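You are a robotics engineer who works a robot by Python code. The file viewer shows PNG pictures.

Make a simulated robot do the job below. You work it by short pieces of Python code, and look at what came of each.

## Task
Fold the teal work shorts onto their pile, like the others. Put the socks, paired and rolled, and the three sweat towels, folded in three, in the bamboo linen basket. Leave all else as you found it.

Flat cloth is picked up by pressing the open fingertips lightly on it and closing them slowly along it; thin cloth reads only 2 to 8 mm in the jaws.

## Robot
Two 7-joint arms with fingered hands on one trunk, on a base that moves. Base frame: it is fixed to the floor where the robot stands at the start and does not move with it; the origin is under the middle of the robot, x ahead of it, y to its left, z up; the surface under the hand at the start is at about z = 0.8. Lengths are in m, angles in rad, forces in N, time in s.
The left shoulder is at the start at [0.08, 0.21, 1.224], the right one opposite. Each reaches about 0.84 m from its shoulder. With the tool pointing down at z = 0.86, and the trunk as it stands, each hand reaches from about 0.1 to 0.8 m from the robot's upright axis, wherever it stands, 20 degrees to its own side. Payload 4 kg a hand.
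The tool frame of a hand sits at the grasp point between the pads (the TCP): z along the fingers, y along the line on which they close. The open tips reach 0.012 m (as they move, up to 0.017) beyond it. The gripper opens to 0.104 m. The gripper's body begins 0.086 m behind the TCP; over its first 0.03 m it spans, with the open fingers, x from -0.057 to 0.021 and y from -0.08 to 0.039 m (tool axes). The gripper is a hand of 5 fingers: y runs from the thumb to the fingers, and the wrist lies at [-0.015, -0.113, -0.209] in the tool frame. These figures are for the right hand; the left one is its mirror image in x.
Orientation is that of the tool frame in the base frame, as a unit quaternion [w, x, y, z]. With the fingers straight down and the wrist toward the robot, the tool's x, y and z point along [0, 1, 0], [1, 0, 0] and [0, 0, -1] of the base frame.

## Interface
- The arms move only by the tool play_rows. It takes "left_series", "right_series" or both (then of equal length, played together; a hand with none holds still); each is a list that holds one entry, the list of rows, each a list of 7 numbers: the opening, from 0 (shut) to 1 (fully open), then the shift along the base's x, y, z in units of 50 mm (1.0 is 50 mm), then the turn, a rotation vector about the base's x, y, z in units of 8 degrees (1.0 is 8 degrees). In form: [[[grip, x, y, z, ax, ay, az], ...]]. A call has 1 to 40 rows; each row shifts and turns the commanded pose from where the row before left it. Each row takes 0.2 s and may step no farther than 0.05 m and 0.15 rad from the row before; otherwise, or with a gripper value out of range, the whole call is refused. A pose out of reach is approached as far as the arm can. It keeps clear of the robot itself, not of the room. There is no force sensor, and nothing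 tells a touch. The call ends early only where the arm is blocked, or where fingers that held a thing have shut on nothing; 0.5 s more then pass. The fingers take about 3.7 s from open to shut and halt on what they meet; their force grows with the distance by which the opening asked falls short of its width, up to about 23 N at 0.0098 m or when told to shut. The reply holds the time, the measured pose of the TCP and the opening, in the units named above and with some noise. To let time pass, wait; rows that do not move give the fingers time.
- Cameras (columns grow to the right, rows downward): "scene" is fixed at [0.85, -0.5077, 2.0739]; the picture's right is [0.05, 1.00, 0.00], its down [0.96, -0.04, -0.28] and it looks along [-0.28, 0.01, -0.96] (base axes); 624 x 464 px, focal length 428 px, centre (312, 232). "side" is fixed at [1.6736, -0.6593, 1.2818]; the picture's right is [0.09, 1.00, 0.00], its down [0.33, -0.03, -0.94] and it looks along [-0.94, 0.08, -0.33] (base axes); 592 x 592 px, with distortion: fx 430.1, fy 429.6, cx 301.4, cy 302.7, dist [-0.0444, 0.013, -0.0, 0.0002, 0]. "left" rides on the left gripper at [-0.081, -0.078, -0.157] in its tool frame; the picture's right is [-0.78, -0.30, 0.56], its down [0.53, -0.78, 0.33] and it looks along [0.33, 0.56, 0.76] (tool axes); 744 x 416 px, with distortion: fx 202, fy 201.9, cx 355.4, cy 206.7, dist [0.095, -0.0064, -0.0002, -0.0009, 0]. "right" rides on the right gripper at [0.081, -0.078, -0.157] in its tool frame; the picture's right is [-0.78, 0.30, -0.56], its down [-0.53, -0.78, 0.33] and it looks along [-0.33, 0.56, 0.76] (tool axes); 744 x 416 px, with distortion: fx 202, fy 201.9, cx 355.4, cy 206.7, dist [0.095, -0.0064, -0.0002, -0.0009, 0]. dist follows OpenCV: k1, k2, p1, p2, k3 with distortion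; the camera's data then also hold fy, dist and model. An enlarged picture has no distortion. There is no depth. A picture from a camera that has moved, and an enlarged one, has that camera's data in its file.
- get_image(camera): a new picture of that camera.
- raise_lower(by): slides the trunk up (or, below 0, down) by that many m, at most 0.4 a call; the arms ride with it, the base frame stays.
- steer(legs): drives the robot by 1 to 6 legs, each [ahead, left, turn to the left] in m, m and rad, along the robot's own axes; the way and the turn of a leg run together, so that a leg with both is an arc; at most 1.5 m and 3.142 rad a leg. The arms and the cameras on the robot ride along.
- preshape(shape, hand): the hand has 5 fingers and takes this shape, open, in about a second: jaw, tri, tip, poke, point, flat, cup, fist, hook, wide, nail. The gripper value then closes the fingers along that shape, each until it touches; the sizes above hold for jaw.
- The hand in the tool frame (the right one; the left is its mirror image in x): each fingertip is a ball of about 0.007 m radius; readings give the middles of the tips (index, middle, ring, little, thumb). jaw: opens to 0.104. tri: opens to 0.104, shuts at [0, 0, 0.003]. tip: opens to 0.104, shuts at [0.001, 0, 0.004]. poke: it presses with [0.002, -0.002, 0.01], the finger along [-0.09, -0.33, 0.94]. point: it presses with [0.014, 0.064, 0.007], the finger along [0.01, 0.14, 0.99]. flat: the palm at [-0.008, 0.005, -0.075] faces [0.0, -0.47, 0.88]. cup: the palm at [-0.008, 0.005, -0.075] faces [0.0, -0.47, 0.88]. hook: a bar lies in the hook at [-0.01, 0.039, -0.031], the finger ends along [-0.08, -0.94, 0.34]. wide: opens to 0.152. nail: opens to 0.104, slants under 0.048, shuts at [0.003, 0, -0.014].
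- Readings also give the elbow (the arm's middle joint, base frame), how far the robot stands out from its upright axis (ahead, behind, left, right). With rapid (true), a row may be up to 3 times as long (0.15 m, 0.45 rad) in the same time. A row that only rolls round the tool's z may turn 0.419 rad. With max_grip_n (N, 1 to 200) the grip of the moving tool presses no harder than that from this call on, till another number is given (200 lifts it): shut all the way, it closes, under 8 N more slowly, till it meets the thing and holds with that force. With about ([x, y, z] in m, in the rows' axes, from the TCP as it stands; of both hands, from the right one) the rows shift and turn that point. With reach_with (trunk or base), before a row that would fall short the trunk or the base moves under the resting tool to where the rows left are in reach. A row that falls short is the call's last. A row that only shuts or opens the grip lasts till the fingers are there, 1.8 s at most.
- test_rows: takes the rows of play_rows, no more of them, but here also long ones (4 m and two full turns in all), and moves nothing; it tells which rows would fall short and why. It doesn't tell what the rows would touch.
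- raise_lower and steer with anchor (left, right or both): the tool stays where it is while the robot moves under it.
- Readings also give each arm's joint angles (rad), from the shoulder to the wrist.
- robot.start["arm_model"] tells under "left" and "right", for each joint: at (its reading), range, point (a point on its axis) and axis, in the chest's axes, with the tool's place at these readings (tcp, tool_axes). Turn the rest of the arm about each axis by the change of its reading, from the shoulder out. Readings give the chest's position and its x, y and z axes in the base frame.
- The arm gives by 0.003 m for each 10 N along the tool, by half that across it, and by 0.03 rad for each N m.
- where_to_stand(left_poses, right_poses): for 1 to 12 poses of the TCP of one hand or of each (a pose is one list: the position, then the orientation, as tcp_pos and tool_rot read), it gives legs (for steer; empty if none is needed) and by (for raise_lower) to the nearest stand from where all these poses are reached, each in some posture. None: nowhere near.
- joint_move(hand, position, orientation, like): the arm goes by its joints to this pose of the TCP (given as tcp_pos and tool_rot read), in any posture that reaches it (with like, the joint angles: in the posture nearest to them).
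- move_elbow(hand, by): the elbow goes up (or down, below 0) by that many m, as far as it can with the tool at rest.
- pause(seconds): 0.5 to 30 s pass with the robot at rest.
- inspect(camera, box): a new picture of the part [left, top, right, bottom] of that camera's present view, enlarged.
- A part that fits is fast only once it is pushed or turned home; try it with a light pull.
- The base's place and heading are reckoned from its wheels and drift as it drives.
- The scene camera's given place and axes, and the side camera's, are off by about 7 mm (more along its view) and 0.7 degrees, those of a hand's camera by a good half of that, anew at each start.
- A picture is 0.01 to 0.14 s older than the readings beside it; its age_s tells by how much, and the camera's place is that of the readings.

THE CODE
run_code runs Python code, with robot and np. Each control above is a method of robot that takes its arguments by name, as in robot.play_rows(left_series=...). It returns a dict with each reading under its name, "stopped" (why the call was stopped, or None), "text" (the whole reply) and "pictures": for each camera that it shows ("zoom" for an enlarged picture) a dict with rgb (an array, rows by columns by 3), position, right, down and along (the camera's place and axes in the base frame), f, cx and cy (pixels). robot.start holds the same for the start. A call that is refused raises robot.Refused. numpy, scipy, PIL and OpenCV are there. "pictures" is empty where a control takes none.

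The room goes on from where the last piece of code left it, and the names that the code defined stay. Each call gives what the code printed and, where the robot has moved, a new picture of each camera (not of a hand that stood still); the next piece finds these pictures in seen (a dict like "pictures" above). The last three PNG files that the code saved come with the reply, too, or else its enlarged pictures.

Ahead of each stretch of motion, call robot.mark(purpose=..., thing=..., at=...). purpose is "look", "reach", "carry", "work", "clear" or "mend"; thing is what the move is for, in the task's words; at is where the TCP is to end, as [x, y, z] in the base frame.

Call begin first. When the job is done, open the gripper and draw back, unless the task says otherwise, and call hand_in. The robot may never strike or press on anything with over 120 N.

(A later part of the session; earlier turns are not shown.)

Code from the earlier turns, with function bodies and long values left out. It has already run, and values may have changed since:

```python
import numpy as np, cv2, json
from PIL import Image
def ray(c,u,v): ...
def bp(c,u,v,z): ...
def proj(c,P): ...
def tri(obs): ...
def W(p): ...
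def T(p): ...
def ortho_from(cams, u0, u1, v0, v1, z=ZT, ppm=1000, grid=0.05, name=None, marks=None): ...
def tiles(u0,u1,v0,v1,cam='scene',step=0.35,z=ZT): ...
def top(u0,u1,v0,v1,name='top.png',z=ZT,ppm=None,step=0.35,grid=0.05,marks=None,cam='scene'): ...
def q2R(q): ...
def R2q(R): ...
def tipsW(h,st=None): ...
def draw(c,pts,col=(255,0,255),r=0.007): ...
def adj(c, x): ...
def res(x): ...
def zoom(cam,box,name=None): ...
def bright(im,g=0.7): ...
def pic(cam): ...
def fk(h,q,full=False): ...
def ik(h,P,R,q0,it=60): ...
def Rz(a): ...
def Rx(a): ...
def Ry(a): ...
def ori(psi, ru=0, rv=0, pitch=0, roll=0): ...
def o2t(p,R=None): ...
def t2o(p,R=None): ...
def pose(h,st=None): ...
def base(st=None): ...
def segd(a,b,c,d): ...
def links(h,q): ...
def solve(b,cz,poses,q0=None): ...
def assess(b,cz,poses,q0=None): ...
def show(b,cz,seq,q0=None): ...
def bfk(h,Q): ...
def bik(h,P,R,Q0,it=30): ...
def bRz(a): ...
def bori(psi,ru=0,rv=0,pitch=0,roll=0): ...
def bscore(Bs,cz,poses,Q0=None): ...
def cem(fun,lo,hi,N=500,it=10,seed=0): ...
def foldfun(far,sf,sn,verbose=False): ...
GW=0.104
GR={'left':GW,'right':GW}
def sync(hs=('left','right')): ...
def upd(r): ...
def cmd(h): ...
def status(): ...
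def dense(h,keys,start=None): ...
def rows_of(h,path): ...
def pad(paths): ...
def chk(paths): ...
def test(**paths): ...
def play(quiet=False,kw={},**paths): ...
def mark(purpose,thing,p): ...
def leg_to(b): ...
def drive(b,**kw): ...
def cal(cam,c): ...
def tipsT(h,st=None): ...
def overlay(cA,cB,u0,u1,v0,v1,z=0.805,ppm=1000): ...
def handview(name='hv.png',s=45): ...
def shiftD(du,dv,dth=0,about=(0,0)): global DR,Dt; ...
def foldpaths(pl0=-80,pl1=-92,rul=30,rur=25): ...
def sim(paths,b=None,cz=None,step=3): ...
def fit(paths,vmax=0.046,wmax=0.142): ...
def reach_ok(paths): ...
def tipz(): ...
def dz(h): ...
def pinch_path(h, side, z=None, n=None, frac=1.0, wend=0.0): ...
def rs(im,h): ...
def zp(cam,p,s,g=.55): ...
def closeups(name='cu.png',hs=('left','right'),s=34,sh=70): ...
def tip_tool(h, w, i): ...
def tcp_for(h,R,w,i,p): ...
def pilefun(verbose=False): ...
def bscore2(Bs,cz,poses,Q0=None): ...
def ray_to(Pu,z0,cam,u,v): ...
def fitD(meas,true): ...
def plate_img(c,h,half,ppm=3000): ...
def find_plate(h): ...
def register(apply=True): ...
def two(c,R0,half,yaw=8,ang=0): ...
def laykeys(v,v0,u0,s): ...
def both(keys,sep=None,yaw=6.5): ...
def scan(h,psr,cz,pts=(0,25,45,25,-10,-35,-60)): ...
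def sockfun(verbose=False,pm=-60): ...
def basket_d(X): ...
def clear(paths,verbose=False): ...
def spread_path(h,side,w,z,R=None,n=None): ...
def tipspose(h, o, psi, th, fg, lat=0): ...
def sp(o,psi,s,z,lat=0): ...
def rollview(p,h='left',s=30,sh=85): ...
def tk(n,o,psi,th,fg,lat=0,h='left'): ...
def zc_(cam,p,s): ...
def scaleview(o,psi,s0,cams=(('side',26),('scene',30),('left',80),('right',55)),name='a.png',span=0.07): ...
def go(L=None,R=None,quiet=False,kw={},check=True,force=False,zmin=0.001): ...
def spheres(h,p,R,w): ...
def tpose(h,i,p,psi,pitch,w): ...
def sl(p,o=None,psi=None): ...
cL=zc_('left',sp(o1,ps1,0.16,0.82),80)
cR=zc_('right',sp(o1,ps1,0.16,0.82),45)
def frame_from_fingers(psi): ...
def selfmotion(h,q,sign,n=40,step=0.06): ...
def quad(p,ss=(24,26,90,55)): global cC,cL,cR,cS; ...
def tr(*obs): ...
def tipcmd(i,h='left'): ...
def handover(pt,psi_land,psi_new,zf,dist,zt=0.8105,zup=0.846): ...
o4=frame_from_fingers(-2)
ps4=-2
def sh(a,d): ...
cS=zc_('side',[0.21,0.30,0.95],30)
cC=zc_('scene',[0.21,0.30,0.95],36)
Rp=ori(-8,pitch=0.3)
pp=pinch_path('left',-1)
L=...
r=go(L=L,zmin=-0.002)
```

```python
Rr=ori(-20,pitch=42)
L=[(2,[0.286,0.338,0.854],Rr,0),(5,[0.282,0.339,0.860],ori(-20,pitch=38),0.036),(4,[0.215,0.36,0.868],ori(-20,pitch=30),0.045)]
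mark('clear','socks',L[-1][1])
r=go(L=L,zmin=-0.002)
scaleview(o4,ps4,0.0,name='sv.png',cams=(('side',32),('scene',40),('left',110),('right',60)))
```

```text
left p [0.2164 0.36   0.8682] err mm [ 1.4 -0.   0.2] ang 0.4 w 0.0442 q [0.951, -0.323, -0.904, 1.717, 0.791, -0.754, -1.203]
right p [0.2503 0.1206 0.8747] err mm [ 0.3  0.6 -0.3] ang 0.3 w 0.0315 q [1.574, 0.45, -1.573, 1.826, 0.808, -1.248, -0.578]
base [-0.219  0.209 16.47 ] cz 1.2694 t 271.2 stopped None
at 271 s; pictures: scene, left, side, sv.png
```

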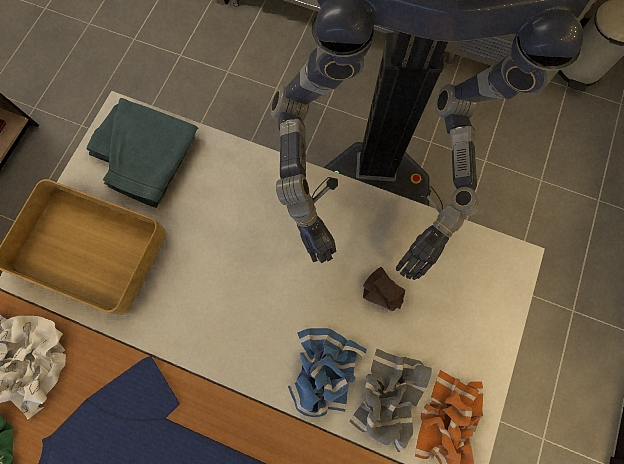

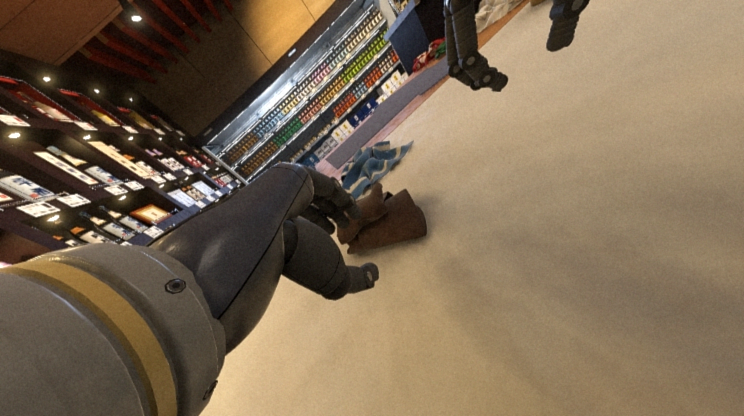

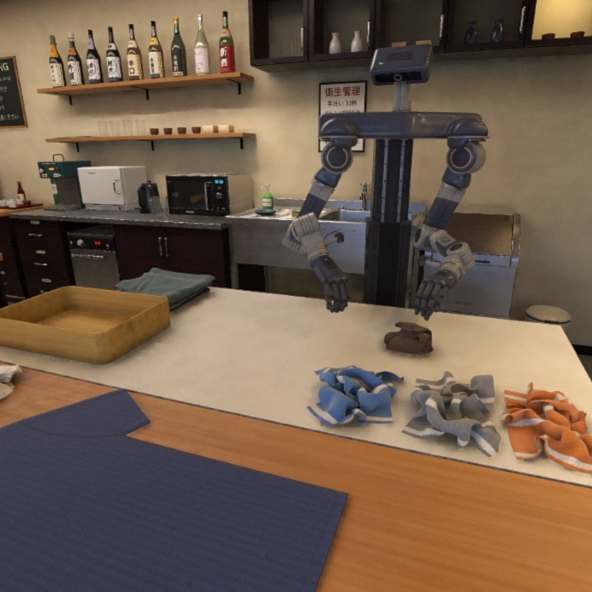

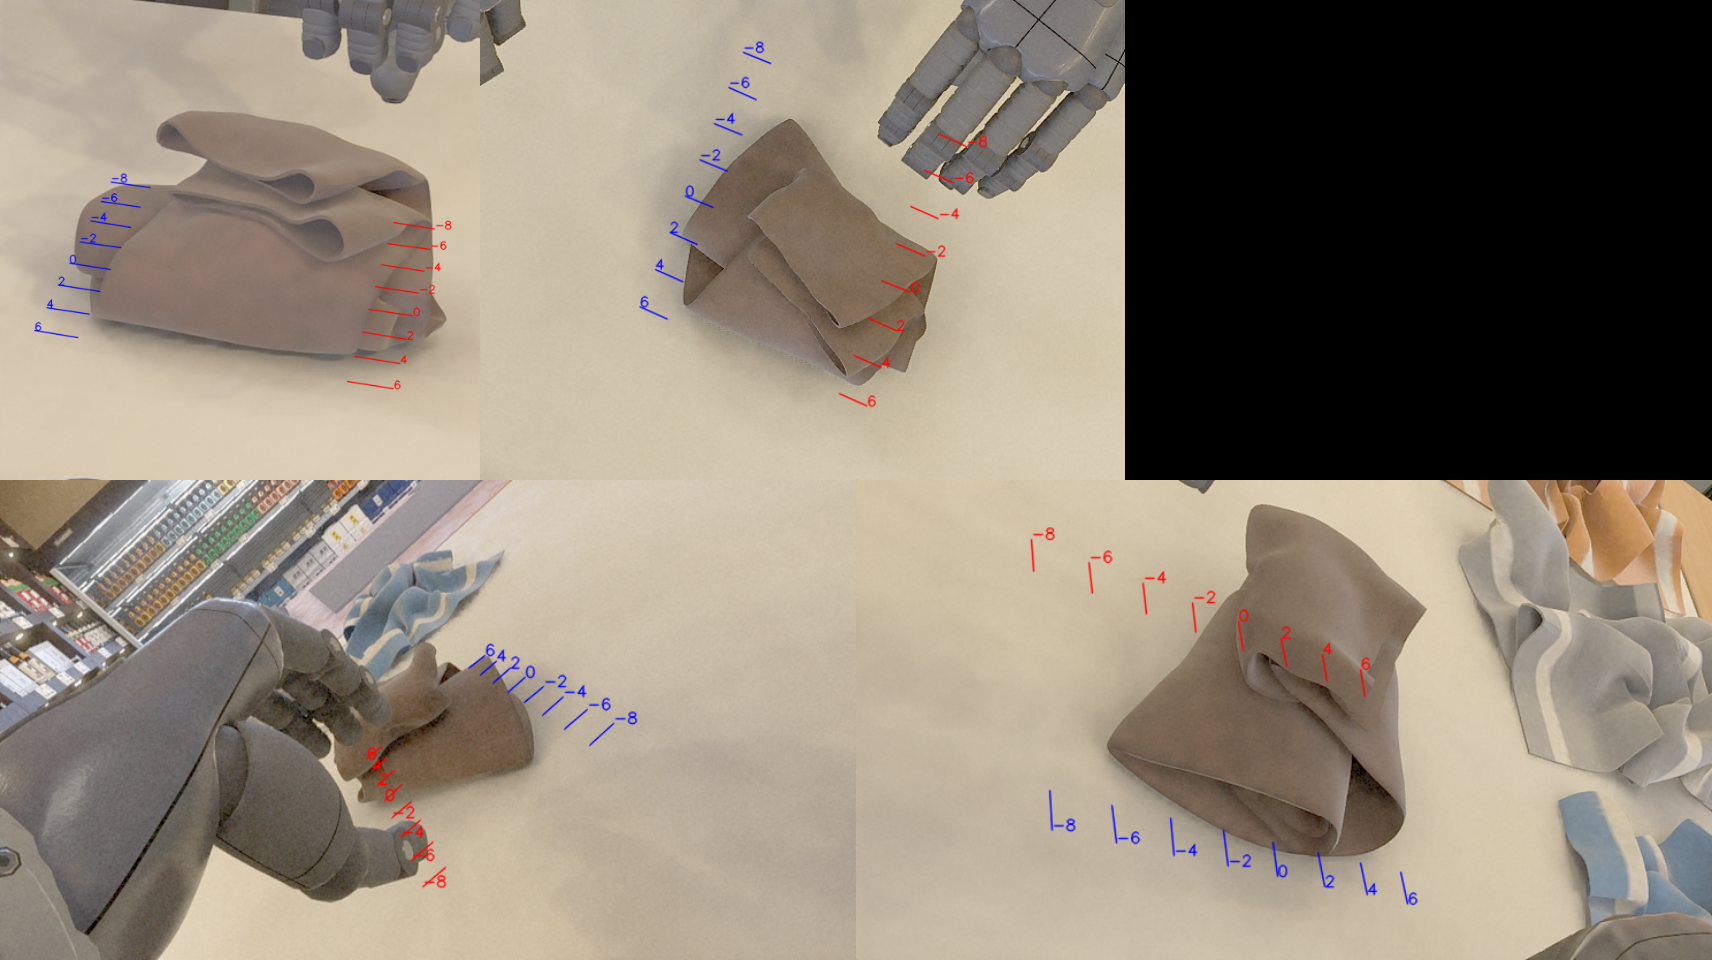

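```python
quad(np.array([0.30,0.33,0.84]),(24,28,70,62))
```

```text
at 271 s; pictures: a.png, b.png
```

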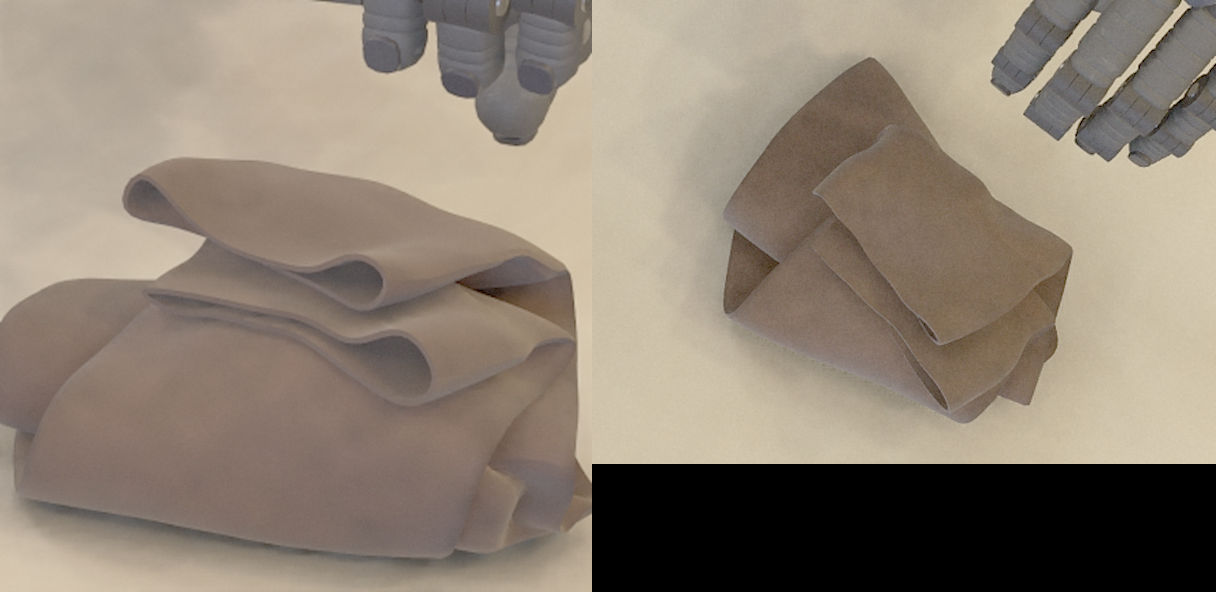

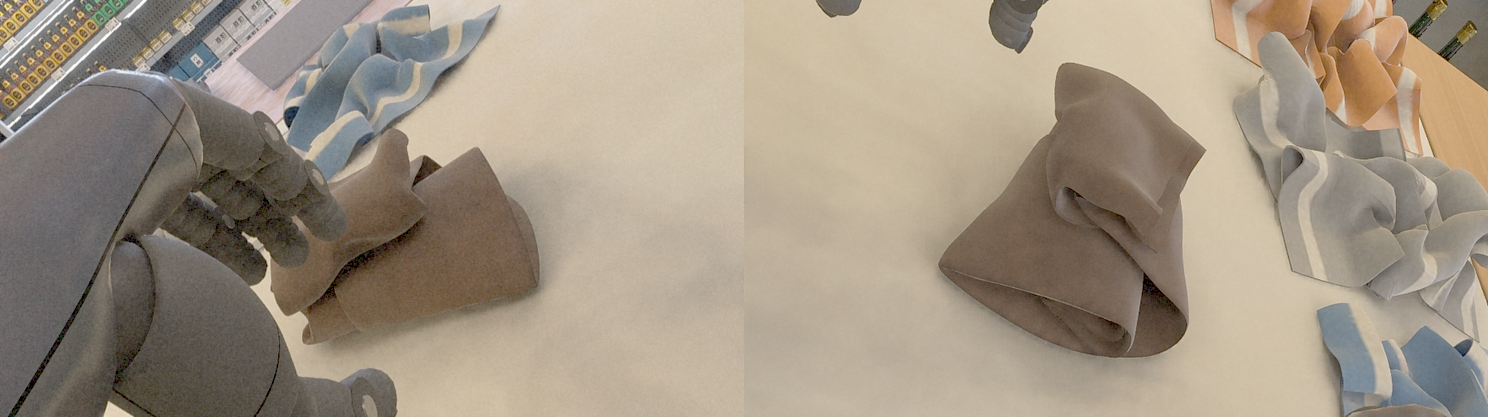

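```python
for n,a,b in (('A end R',(126,196),(814,192)),('A end L',(380,295),(941,343)),('B end R',(146,291),(812,243)),('B end L',(425,392),(949,410)),('hinge L',(572,280),(1072,250)),('hinge R',(200,165),(890,127)),('front R',(18,490),(725,313)),('front L',(452,550),(965,421))):
    print(n,tr((cS,*a),(cC,b[0]-592,b[1])))
print('rear R',tr((cC,872-592,58),(cR,940-744,263),(cL,538,285)))
print('rear L',tr((cC,1030-592,404),(cS,600,515)))
print('core front R',tr((cC,724-592,214),(cR,1135-744,335)))
```

```text
A end R (array([0.3032, 0.2946, 0.8599]), [0.0001, 0.0001])
A end L (array([0.3361, 0.3513, 0.8586]), [0.0009, 0.0009])
B end R (array([0.3172, 0.3014, 0.8446]), [0.0004, 0.0004])
B end L (array([0.3546, 0.3628, 0.8467]), [0.0008, 0.0008])
hinge L (array([0.2866, 0.3859, 0.8469]), [0.0003, 0.0003])
hinge R (array([0.2719, 0.3092, 0.8572]), [0.0026, 0.0026])
front R (array([0.3456, 0.2826, 0.8082]), [0.0007, 0.0007])
front L (array([0.3508, 0.3725, 0.8115]), [0.0023, 0.0023])
rear R (array([0.2356, 0.3045, 0.8017]), [0.0025, 0.0025, 0.0013])
rear L (array([0.337 , 0.3956, 0.8166]), [0.0021, 0.0021])
core front R (array([0.3127, 0.2729, 0.8226]), [0.0034, 0.0034])
at 271 s; pictures: none, as the robot has not moved
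```

```python
ob=np.array([0.336,0.334]);pb=-26
def br(n,s,z,pitch,w=0.08):
    p=sp(ob,pb,s,z,0.004);R=ori(pb,pitch=pitch);return (n,p-R@np.array([0,w/2+.0072,.004]),R,w)
KR=[(6,[0.30,0.24,0.93],ori(10,pitch=-8),0.06),br(4,0.035,0.885,-22),br(3,0.030,0.838,-32),br(2,0.012,0.836,-34),br(2,-0.004,0.851,-30),br(2,-0.024,0.873,-24),br(2,-0.055,0.882,-20),br(2,-0.088,0.872,-20)]
KL=[(8,[0.17,0.60,0.95],ori(-20,pitch=15),0.06)]
P=fit({'left':dense('left',KL),'right':dense('right',KR)});G,Z,B=clear(P);print(G.round(3),Z.min());print(reach_ok(P));sim(P)
```

```text
[0.189 0.205 0.208 0.211 0.208 0.207 0.206 0.205 0.207 0.202 0.202 0.205 0.21  0.217 0.219 0.215 0.207 0.195 0.182 0.168 0.153 0.136 0.122 0.11  0.096] 0.03859516364291282
True
2 {'left': (0.0, 0.74, 3.0, 1.82, 0.97), 'right': (0.0, 0.64, 5.0, 1.88, 1.0), 'gap': 0.206}
5 {'left': (0.0, 0.73, 5.0, 1.81, 0.97), 'right': (0.0, 0.44, 5.0, 1.69, 1.03), 'gap': 0.205}
8 {'left': (0.0, 0.58, 5.0, 1.74, 0.98), 'right': (0.0, 0.34, 5.0, 1.35, 1.06), 'gap': 0.218}
11 {'left': (0.0, 0.58, 5.0, 1.73, 0.98), 'right': (0.0, 0.36, 5.0, 0.95, 1.09), 'gap': 0.229}
14 {'left': (0.0, 0.58, 5.0, 1.73, 0.98), 'right': (0.0, 0.47, 5.0, 0.79, 1.09), 'gap': 0.246}
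17 {'left': (0.0, 0.58, 5.0, 1.73, 0.98), 'right': (0.0, 0.43, 5.0, 0.89, 1.09), 'gap': 0.221}
20 {'left': (0.0, 0.58, 5.0, 1.73, 0.98), 'right': (0.0, 0.32, 5.0, 1.09, 1.09), 'gap': 0.172}
23 {'left': (0.0, 0.58, 5.0, 1.73, 0.98), 'right': (0.0, 0.27, 5.0, 1.18, 1.09), 'gap': 0.12}
24 {'left': (0.0, 0.58, 5.0, 1.73, 0.98), 'right': (0.0, 0.28, 5.0, 1.19, 1.09), 'gap': 0.104}
at 271 s; pictures: scene, side
```

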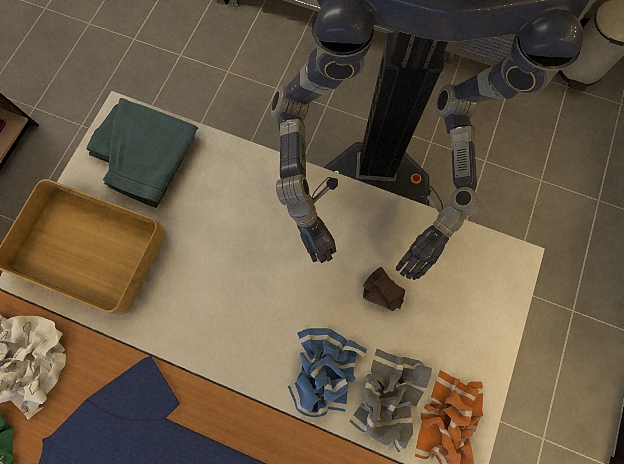

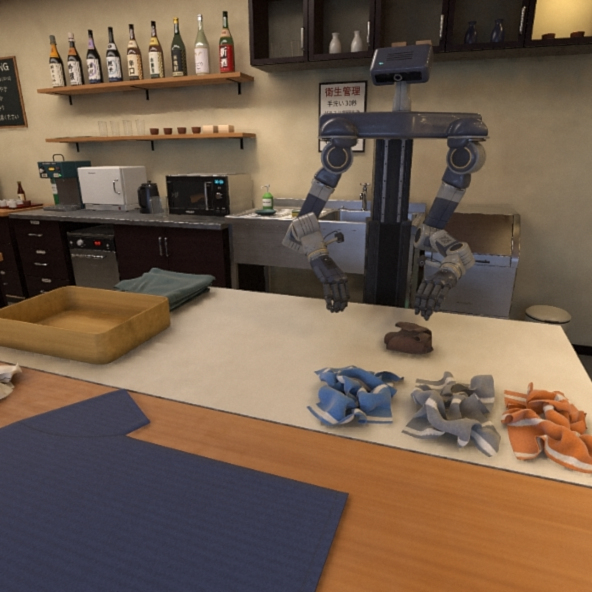

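```python
mark('work','socks',KR[-1][1])
r=go(L=KL,R=KR)
scaleview(o4,ps4,0.0,name='sv.png',cams=(('side',32),('scene',40),('left',50),('right',110)))
```

```text
left p [0.1717 0.5996 0.9501] err mm [ 1.7 -0.4  0.1] ang 0.5 w 0.0582 q [1.114, 0.342, -0.719, 1.745, 0.963, -1.405, -0.855]
right p [0.2202 0.3971 0.8917] err mm [ 0.1  2.1 -0.2] ang 0.2 w 0.0792 q [-0.195, 0.812, -0.855, 1.203, 0.291, -1.805, 1.677]
base [-0.219  0.209 16.585] cz 1.2693 t 277.4 stopped None
at 277 s; pictures: scene, right, left, side, sv.png
```

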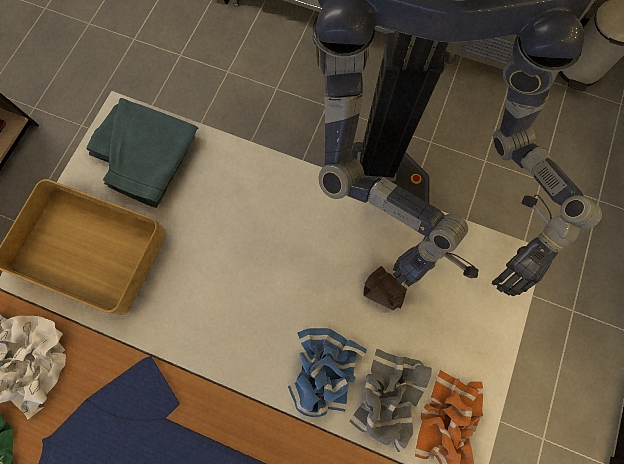

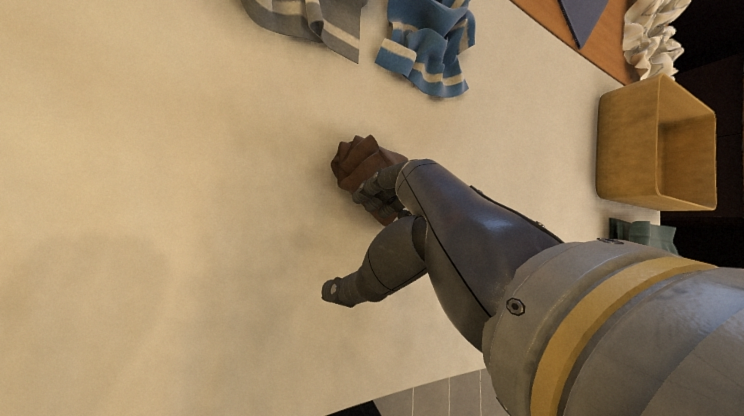

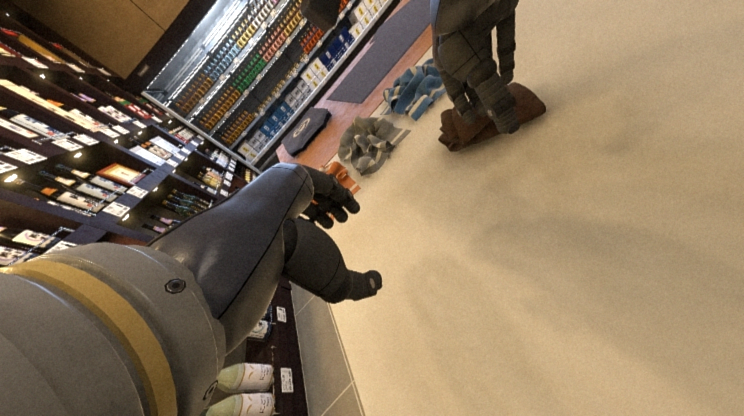

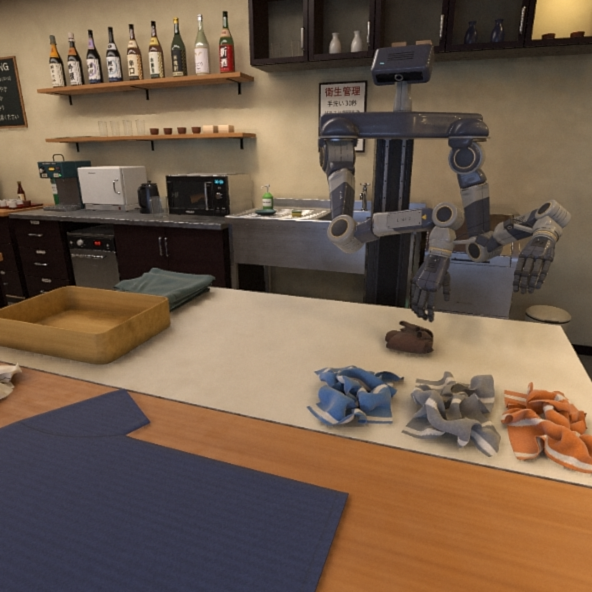

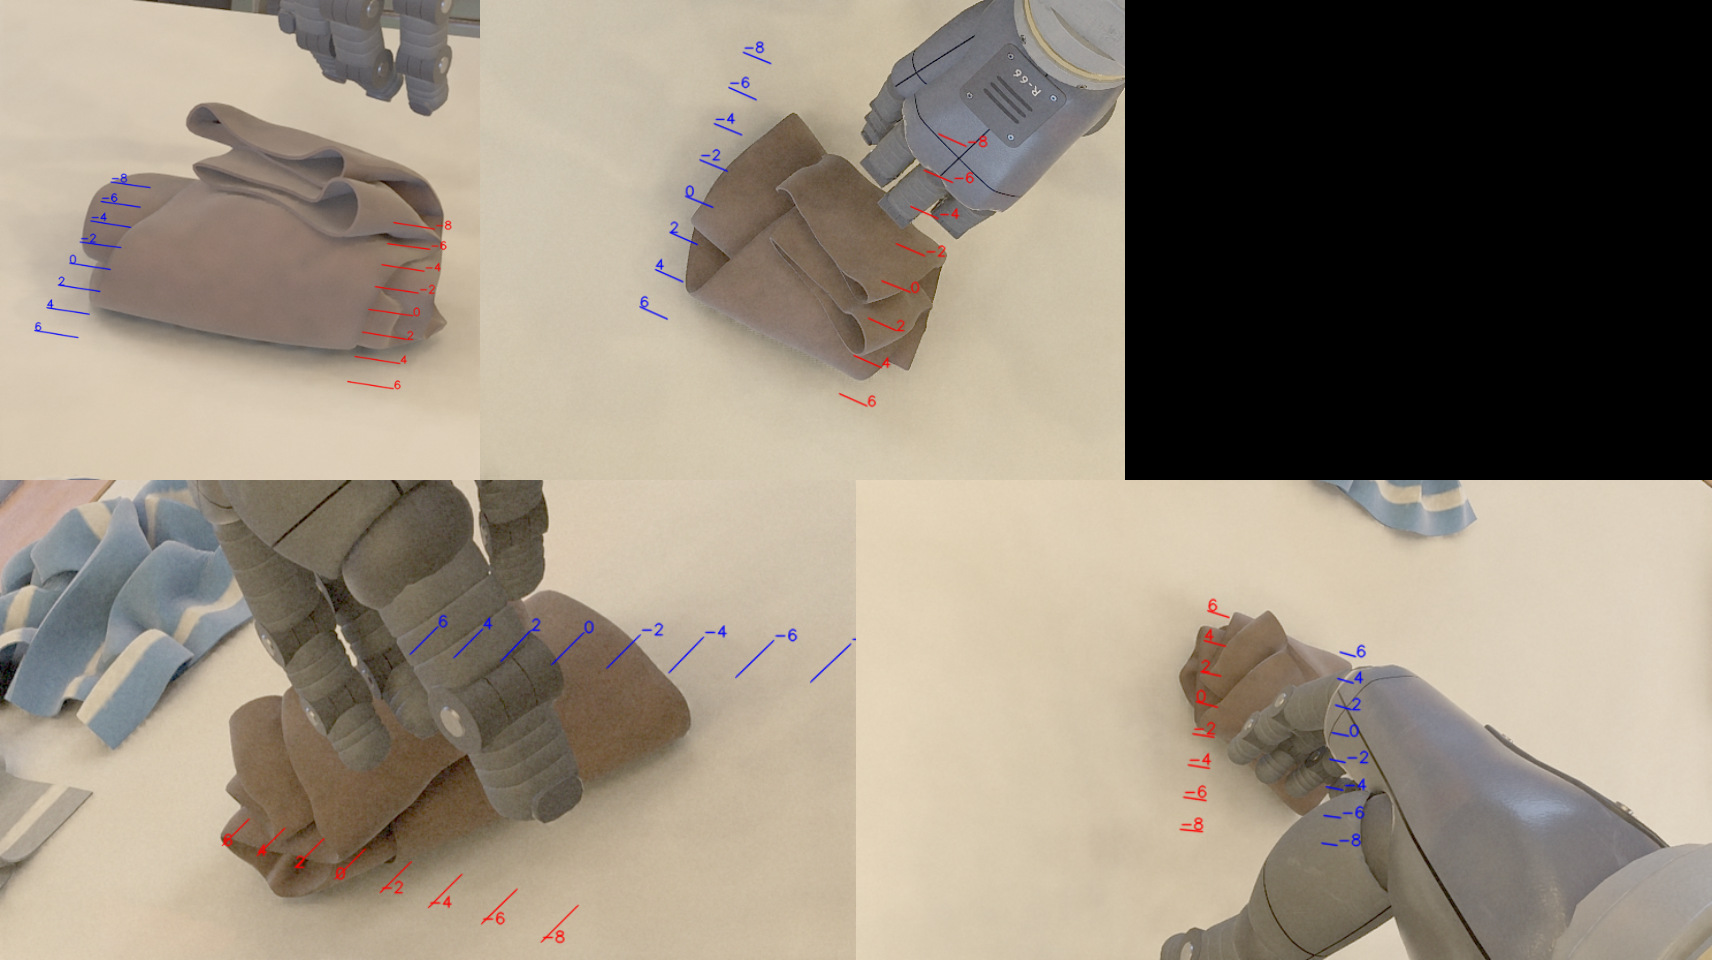

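```python
sync(('right',))
KR=[br(2,-0.06,0.895,-20),br(3,0.012,0.888,-24),br(2,0.022,0.845,-30),br(2,0.004,0.836,-32),br(2,-0.014,0.844,-30),br(2,-0.035,0.849,-28),br(2,-0.062,0.848,-26),br(3,-0.10,0.842,-24)]
mark('mend','socks',KR[-1][1])
r=go(R=KR)
scaleview(o4,ps4,-0.02,name='sv.png',cams=(('side',32),('scene',40),('left',50),('right',110)))
```

```text
left p [0.1716 0.5998 0.9501] err mm [ 1.6 -0.2  0.1] ang 0.5 w 0.0582 q [1.114, 0.342, -0.719, 1.744, 0.963, -1.405, -0.855]
right p [0.2104 0.4002 0.8648] err mm [-0.2  0.6 -0.1] ang 0.2 w 0.0792 q [-0.204, 0.766, -0.824, 1.155, 0.309, -1.735, 1.656]
base [-0.219  0.209 16.585] cz 1.2694 t 281.5 stopped None
at 282 s; pictures: scene, right, side, sv.png
```

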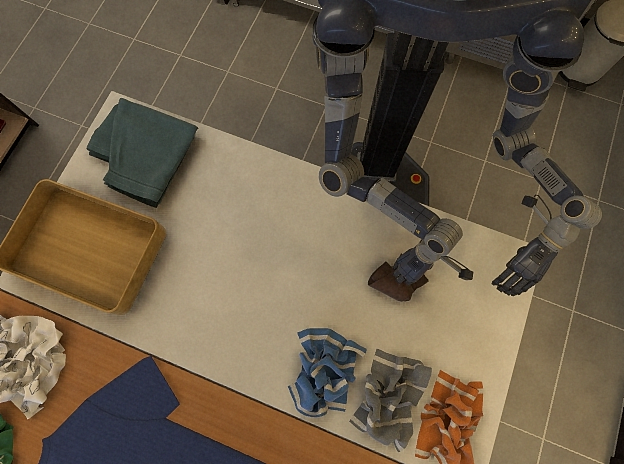

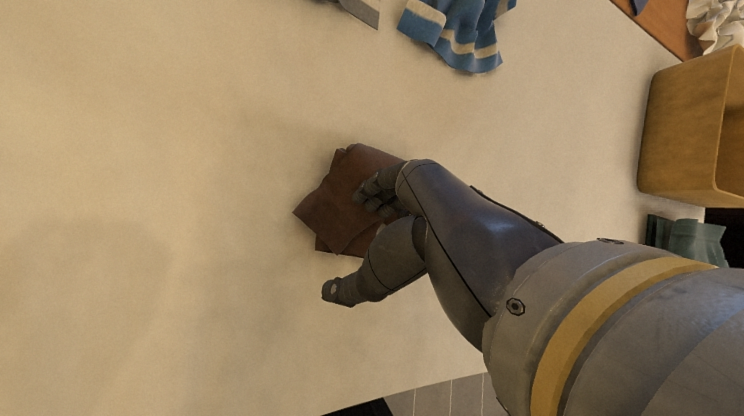

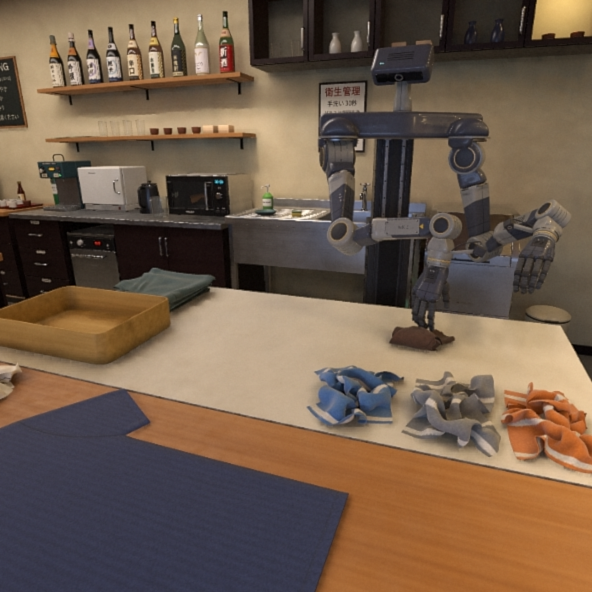

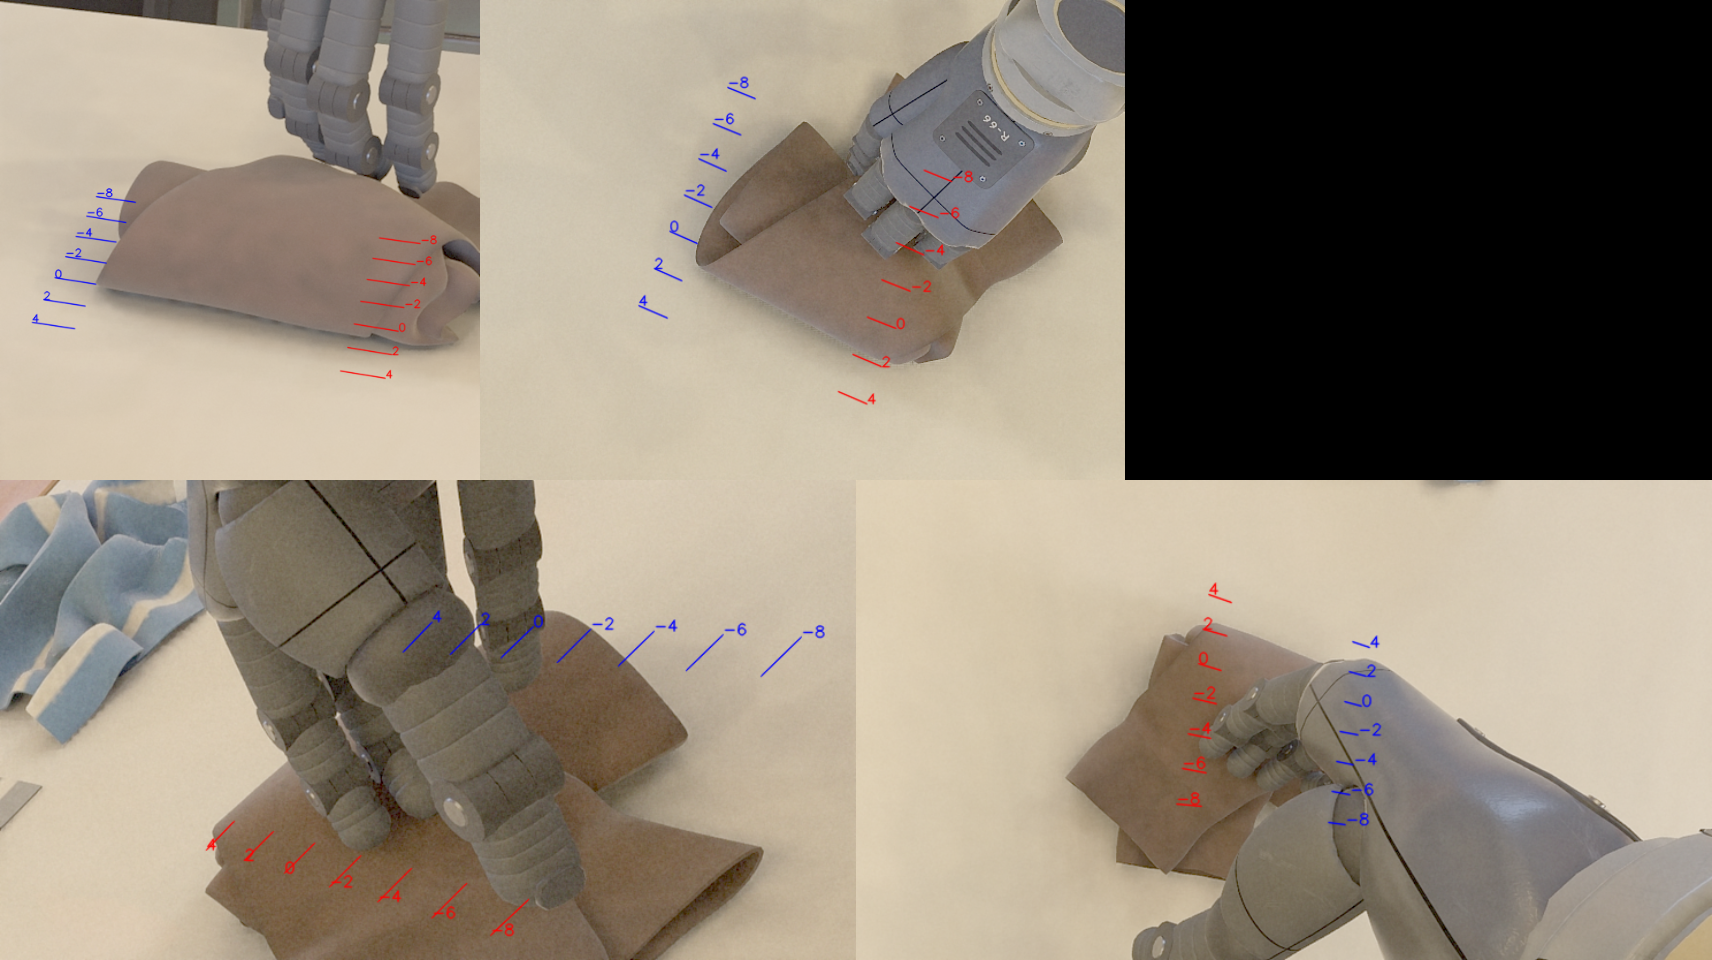

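```python
quad(np.array([0.26,0.36,0.82]),(34,38,70,110))
top(0.12,0.40,0.22,0.50,'t.png',ppm=2600,grid=0.02,z=0.815)
```

```text
at 282 s; pictures: a.png, b.png, t.png
```

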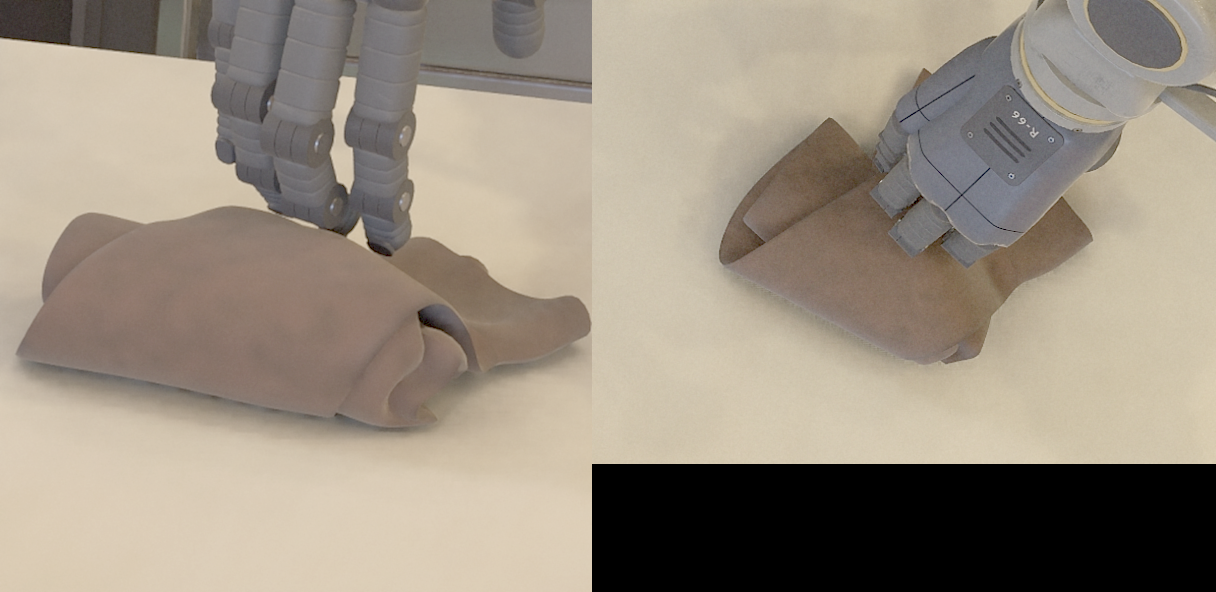

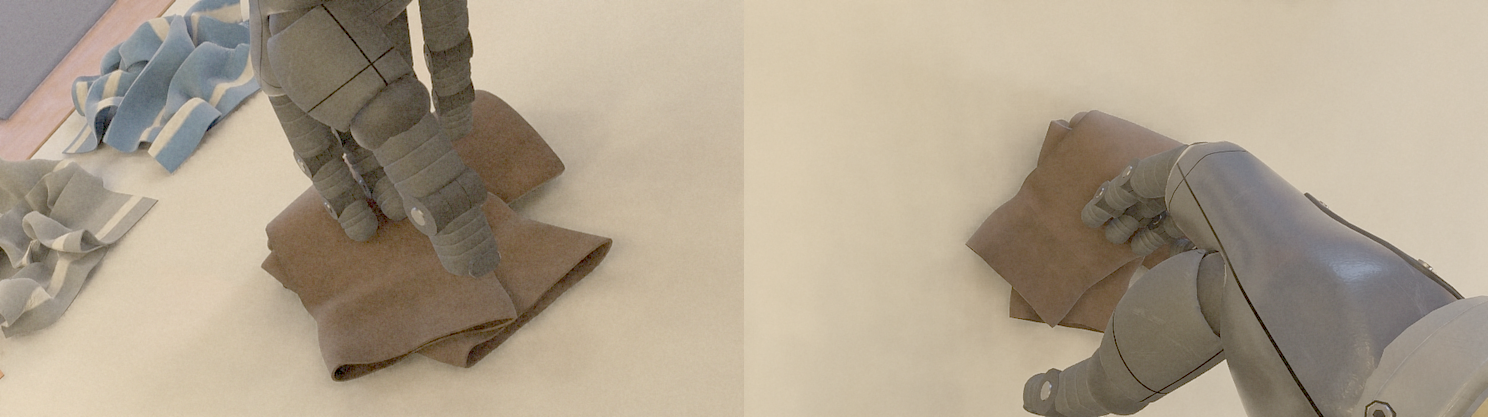

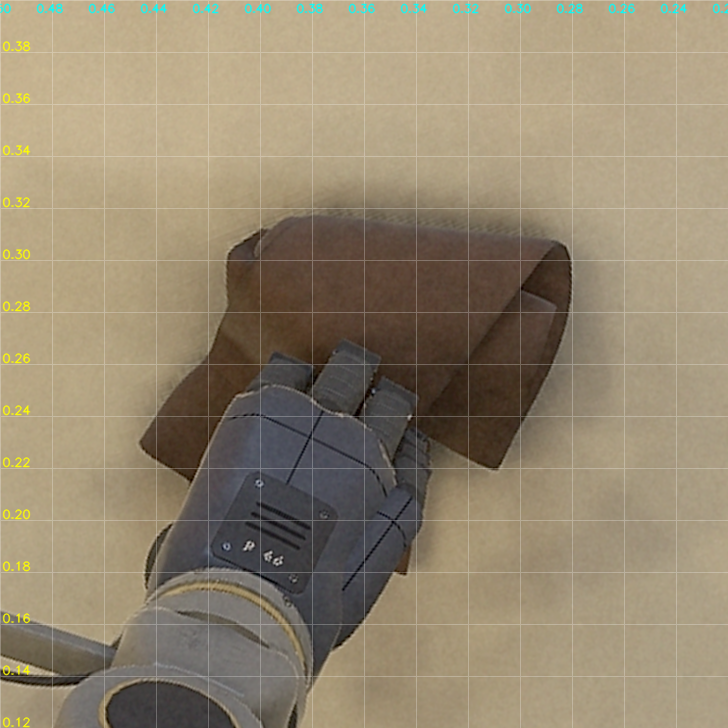

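```python
pg=np.array([0.2845,0.362,0.824]);Rg=ori(-22,pitch=-10)
mark('reach','socks',pg)
r=go(R=[(2,[0.222,0.393,0.888],ori(-25,pitch=-16),0.085),(3,[0.278,0.365,0.882],ori(-22,pitch=-8),0.088),(3,pg,Rg,0.088)],zmin=-0.002,quiet=True)
r=go(R=[(10,pg+[0.002,-0.001,0],ori(-22,pitch=-17),0.026),(2,None,None,0.026)],zmin=-0.002,kw=dict(max_grip_n=5))
print(tipsT('right').round(4))
scaleview(o4,ps4,-0.02,name='sv.png',cams=(('side',32),('scene',40),('left',50),('right',110)))
```

```text
left p [0.1718 0.5996 0.9502] err mm [ 1.8 -0.4  0.2] ang 0.5 w 0.0582 q [1.114, 0.342, -0.719, 1.744, 0.963, -1.405, -0.855]
right p [0.2866 0.3609 0.8235] err mm [ 0.1 -0.1 -0.5] ang 0.4 w 0.0266 q [-0.08, 0.782, -0.934, 1.007, 0.25, -1.518, 1.51]
base [-0.219  0.209 16.585] cz 1.2696 t 286.5 stopped None
[[0.3046 0.3604 0.815 ]
 [0.2997 0.3439 0.8148]
 [0.2903 0.3288 0.8178]
 [0.2893 0.3132 0.83  ]
 [0.2697 0.3688 0.8275]]
at 287 s; pictures: scene, right, side, sv.png
```

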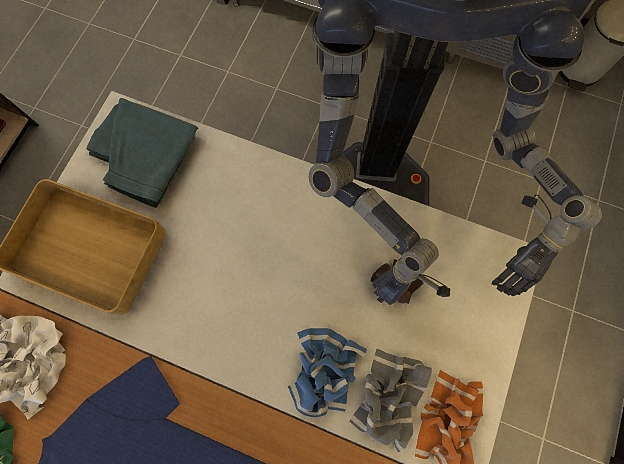

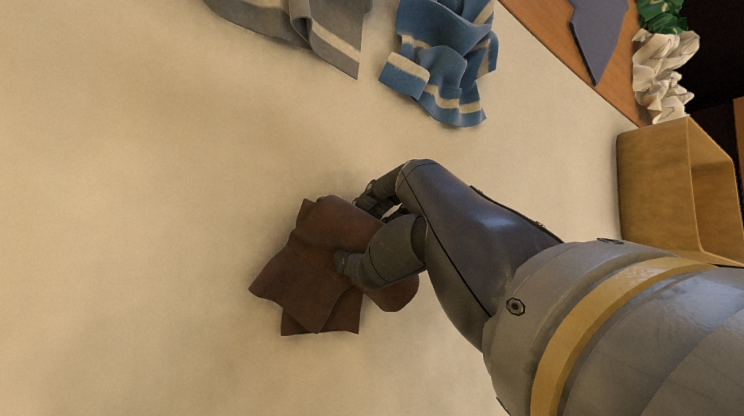

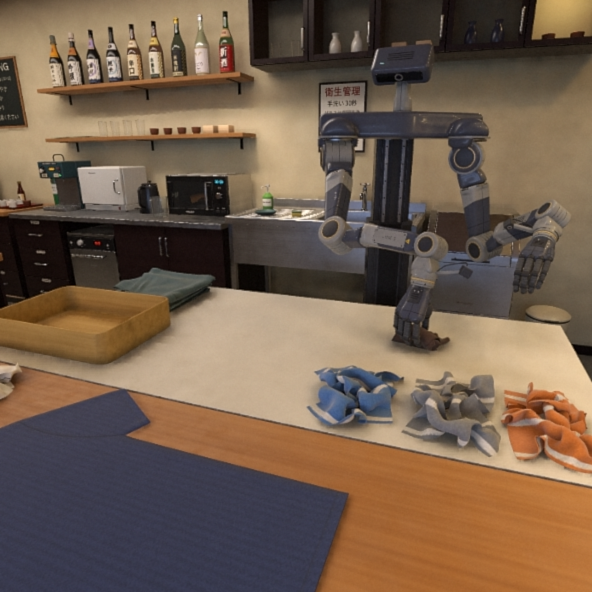

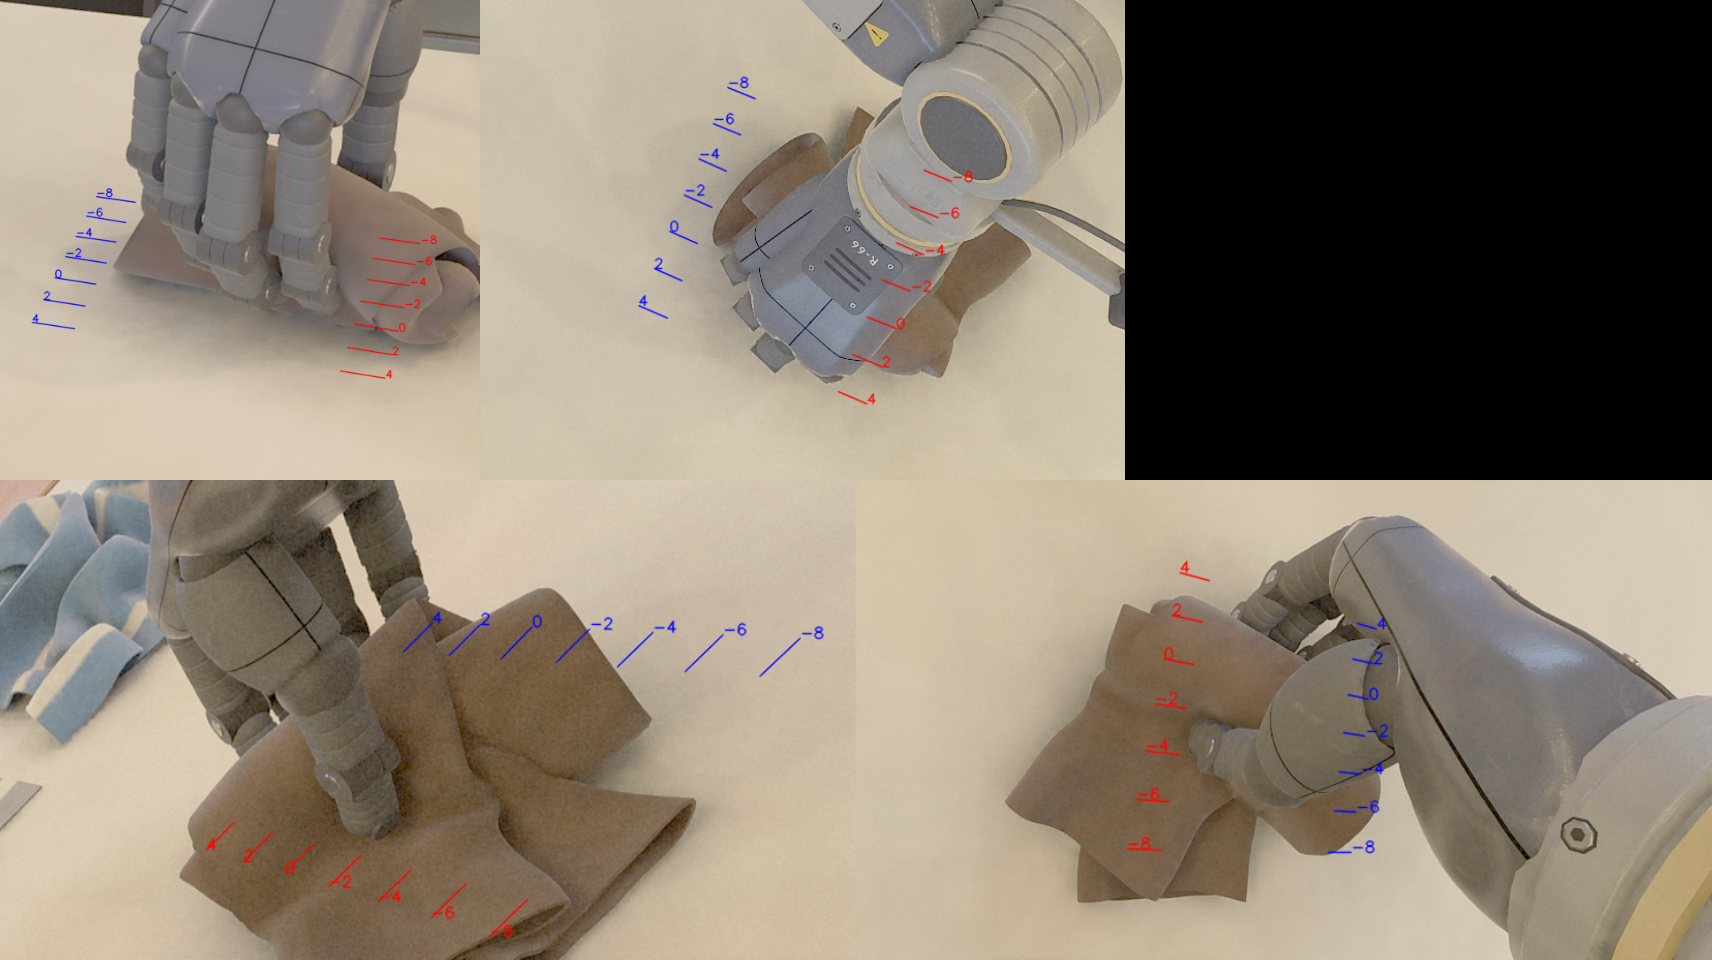

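```python
mark('carry','socks',[0.30,0.22,0.96])
r=go(R=[(3,None,None,0.016),(3,[0.288,0.355,0.865],ori(-18,pitch=-8),0.016),(5,[0.31,0.23,0.96],ori(0,pitch=20),0.016)],zmin=-0.002,kw=dict(max_grip_n=5))
p=pose('right')[0]
Image.fromarray(np.hstack([rs(zp('side',p,34),416),rs(zp('scene',p,40),416),rs(zp('right',p,100,.5),416)])).save('a.png')
Image.fromarray(zp('left',p,45,.5)).save('b.png')
```

```text
left p [0.1717 0.5985 0.9505] err mm [ 1.7 -1.5  0.5] ang 0.4 w 0.0582 q [1.112, 0.344, -0.719, 1.742, 0.963, -1.405, -0.853]
right p [0.3092 0.2294 0.9597] err mm [-0.8 -0.6 -0.3] ang 0.3 w 0.0174 q [0.744, 0.592, -1.543, 1.89, -0.318, -1.484, 1.169]
base [-0.219  0.209 16.585] cz 1.2692 t 290.1 stopped None
at 291 s; pictures: scene, right, side, a.png, b.png
```

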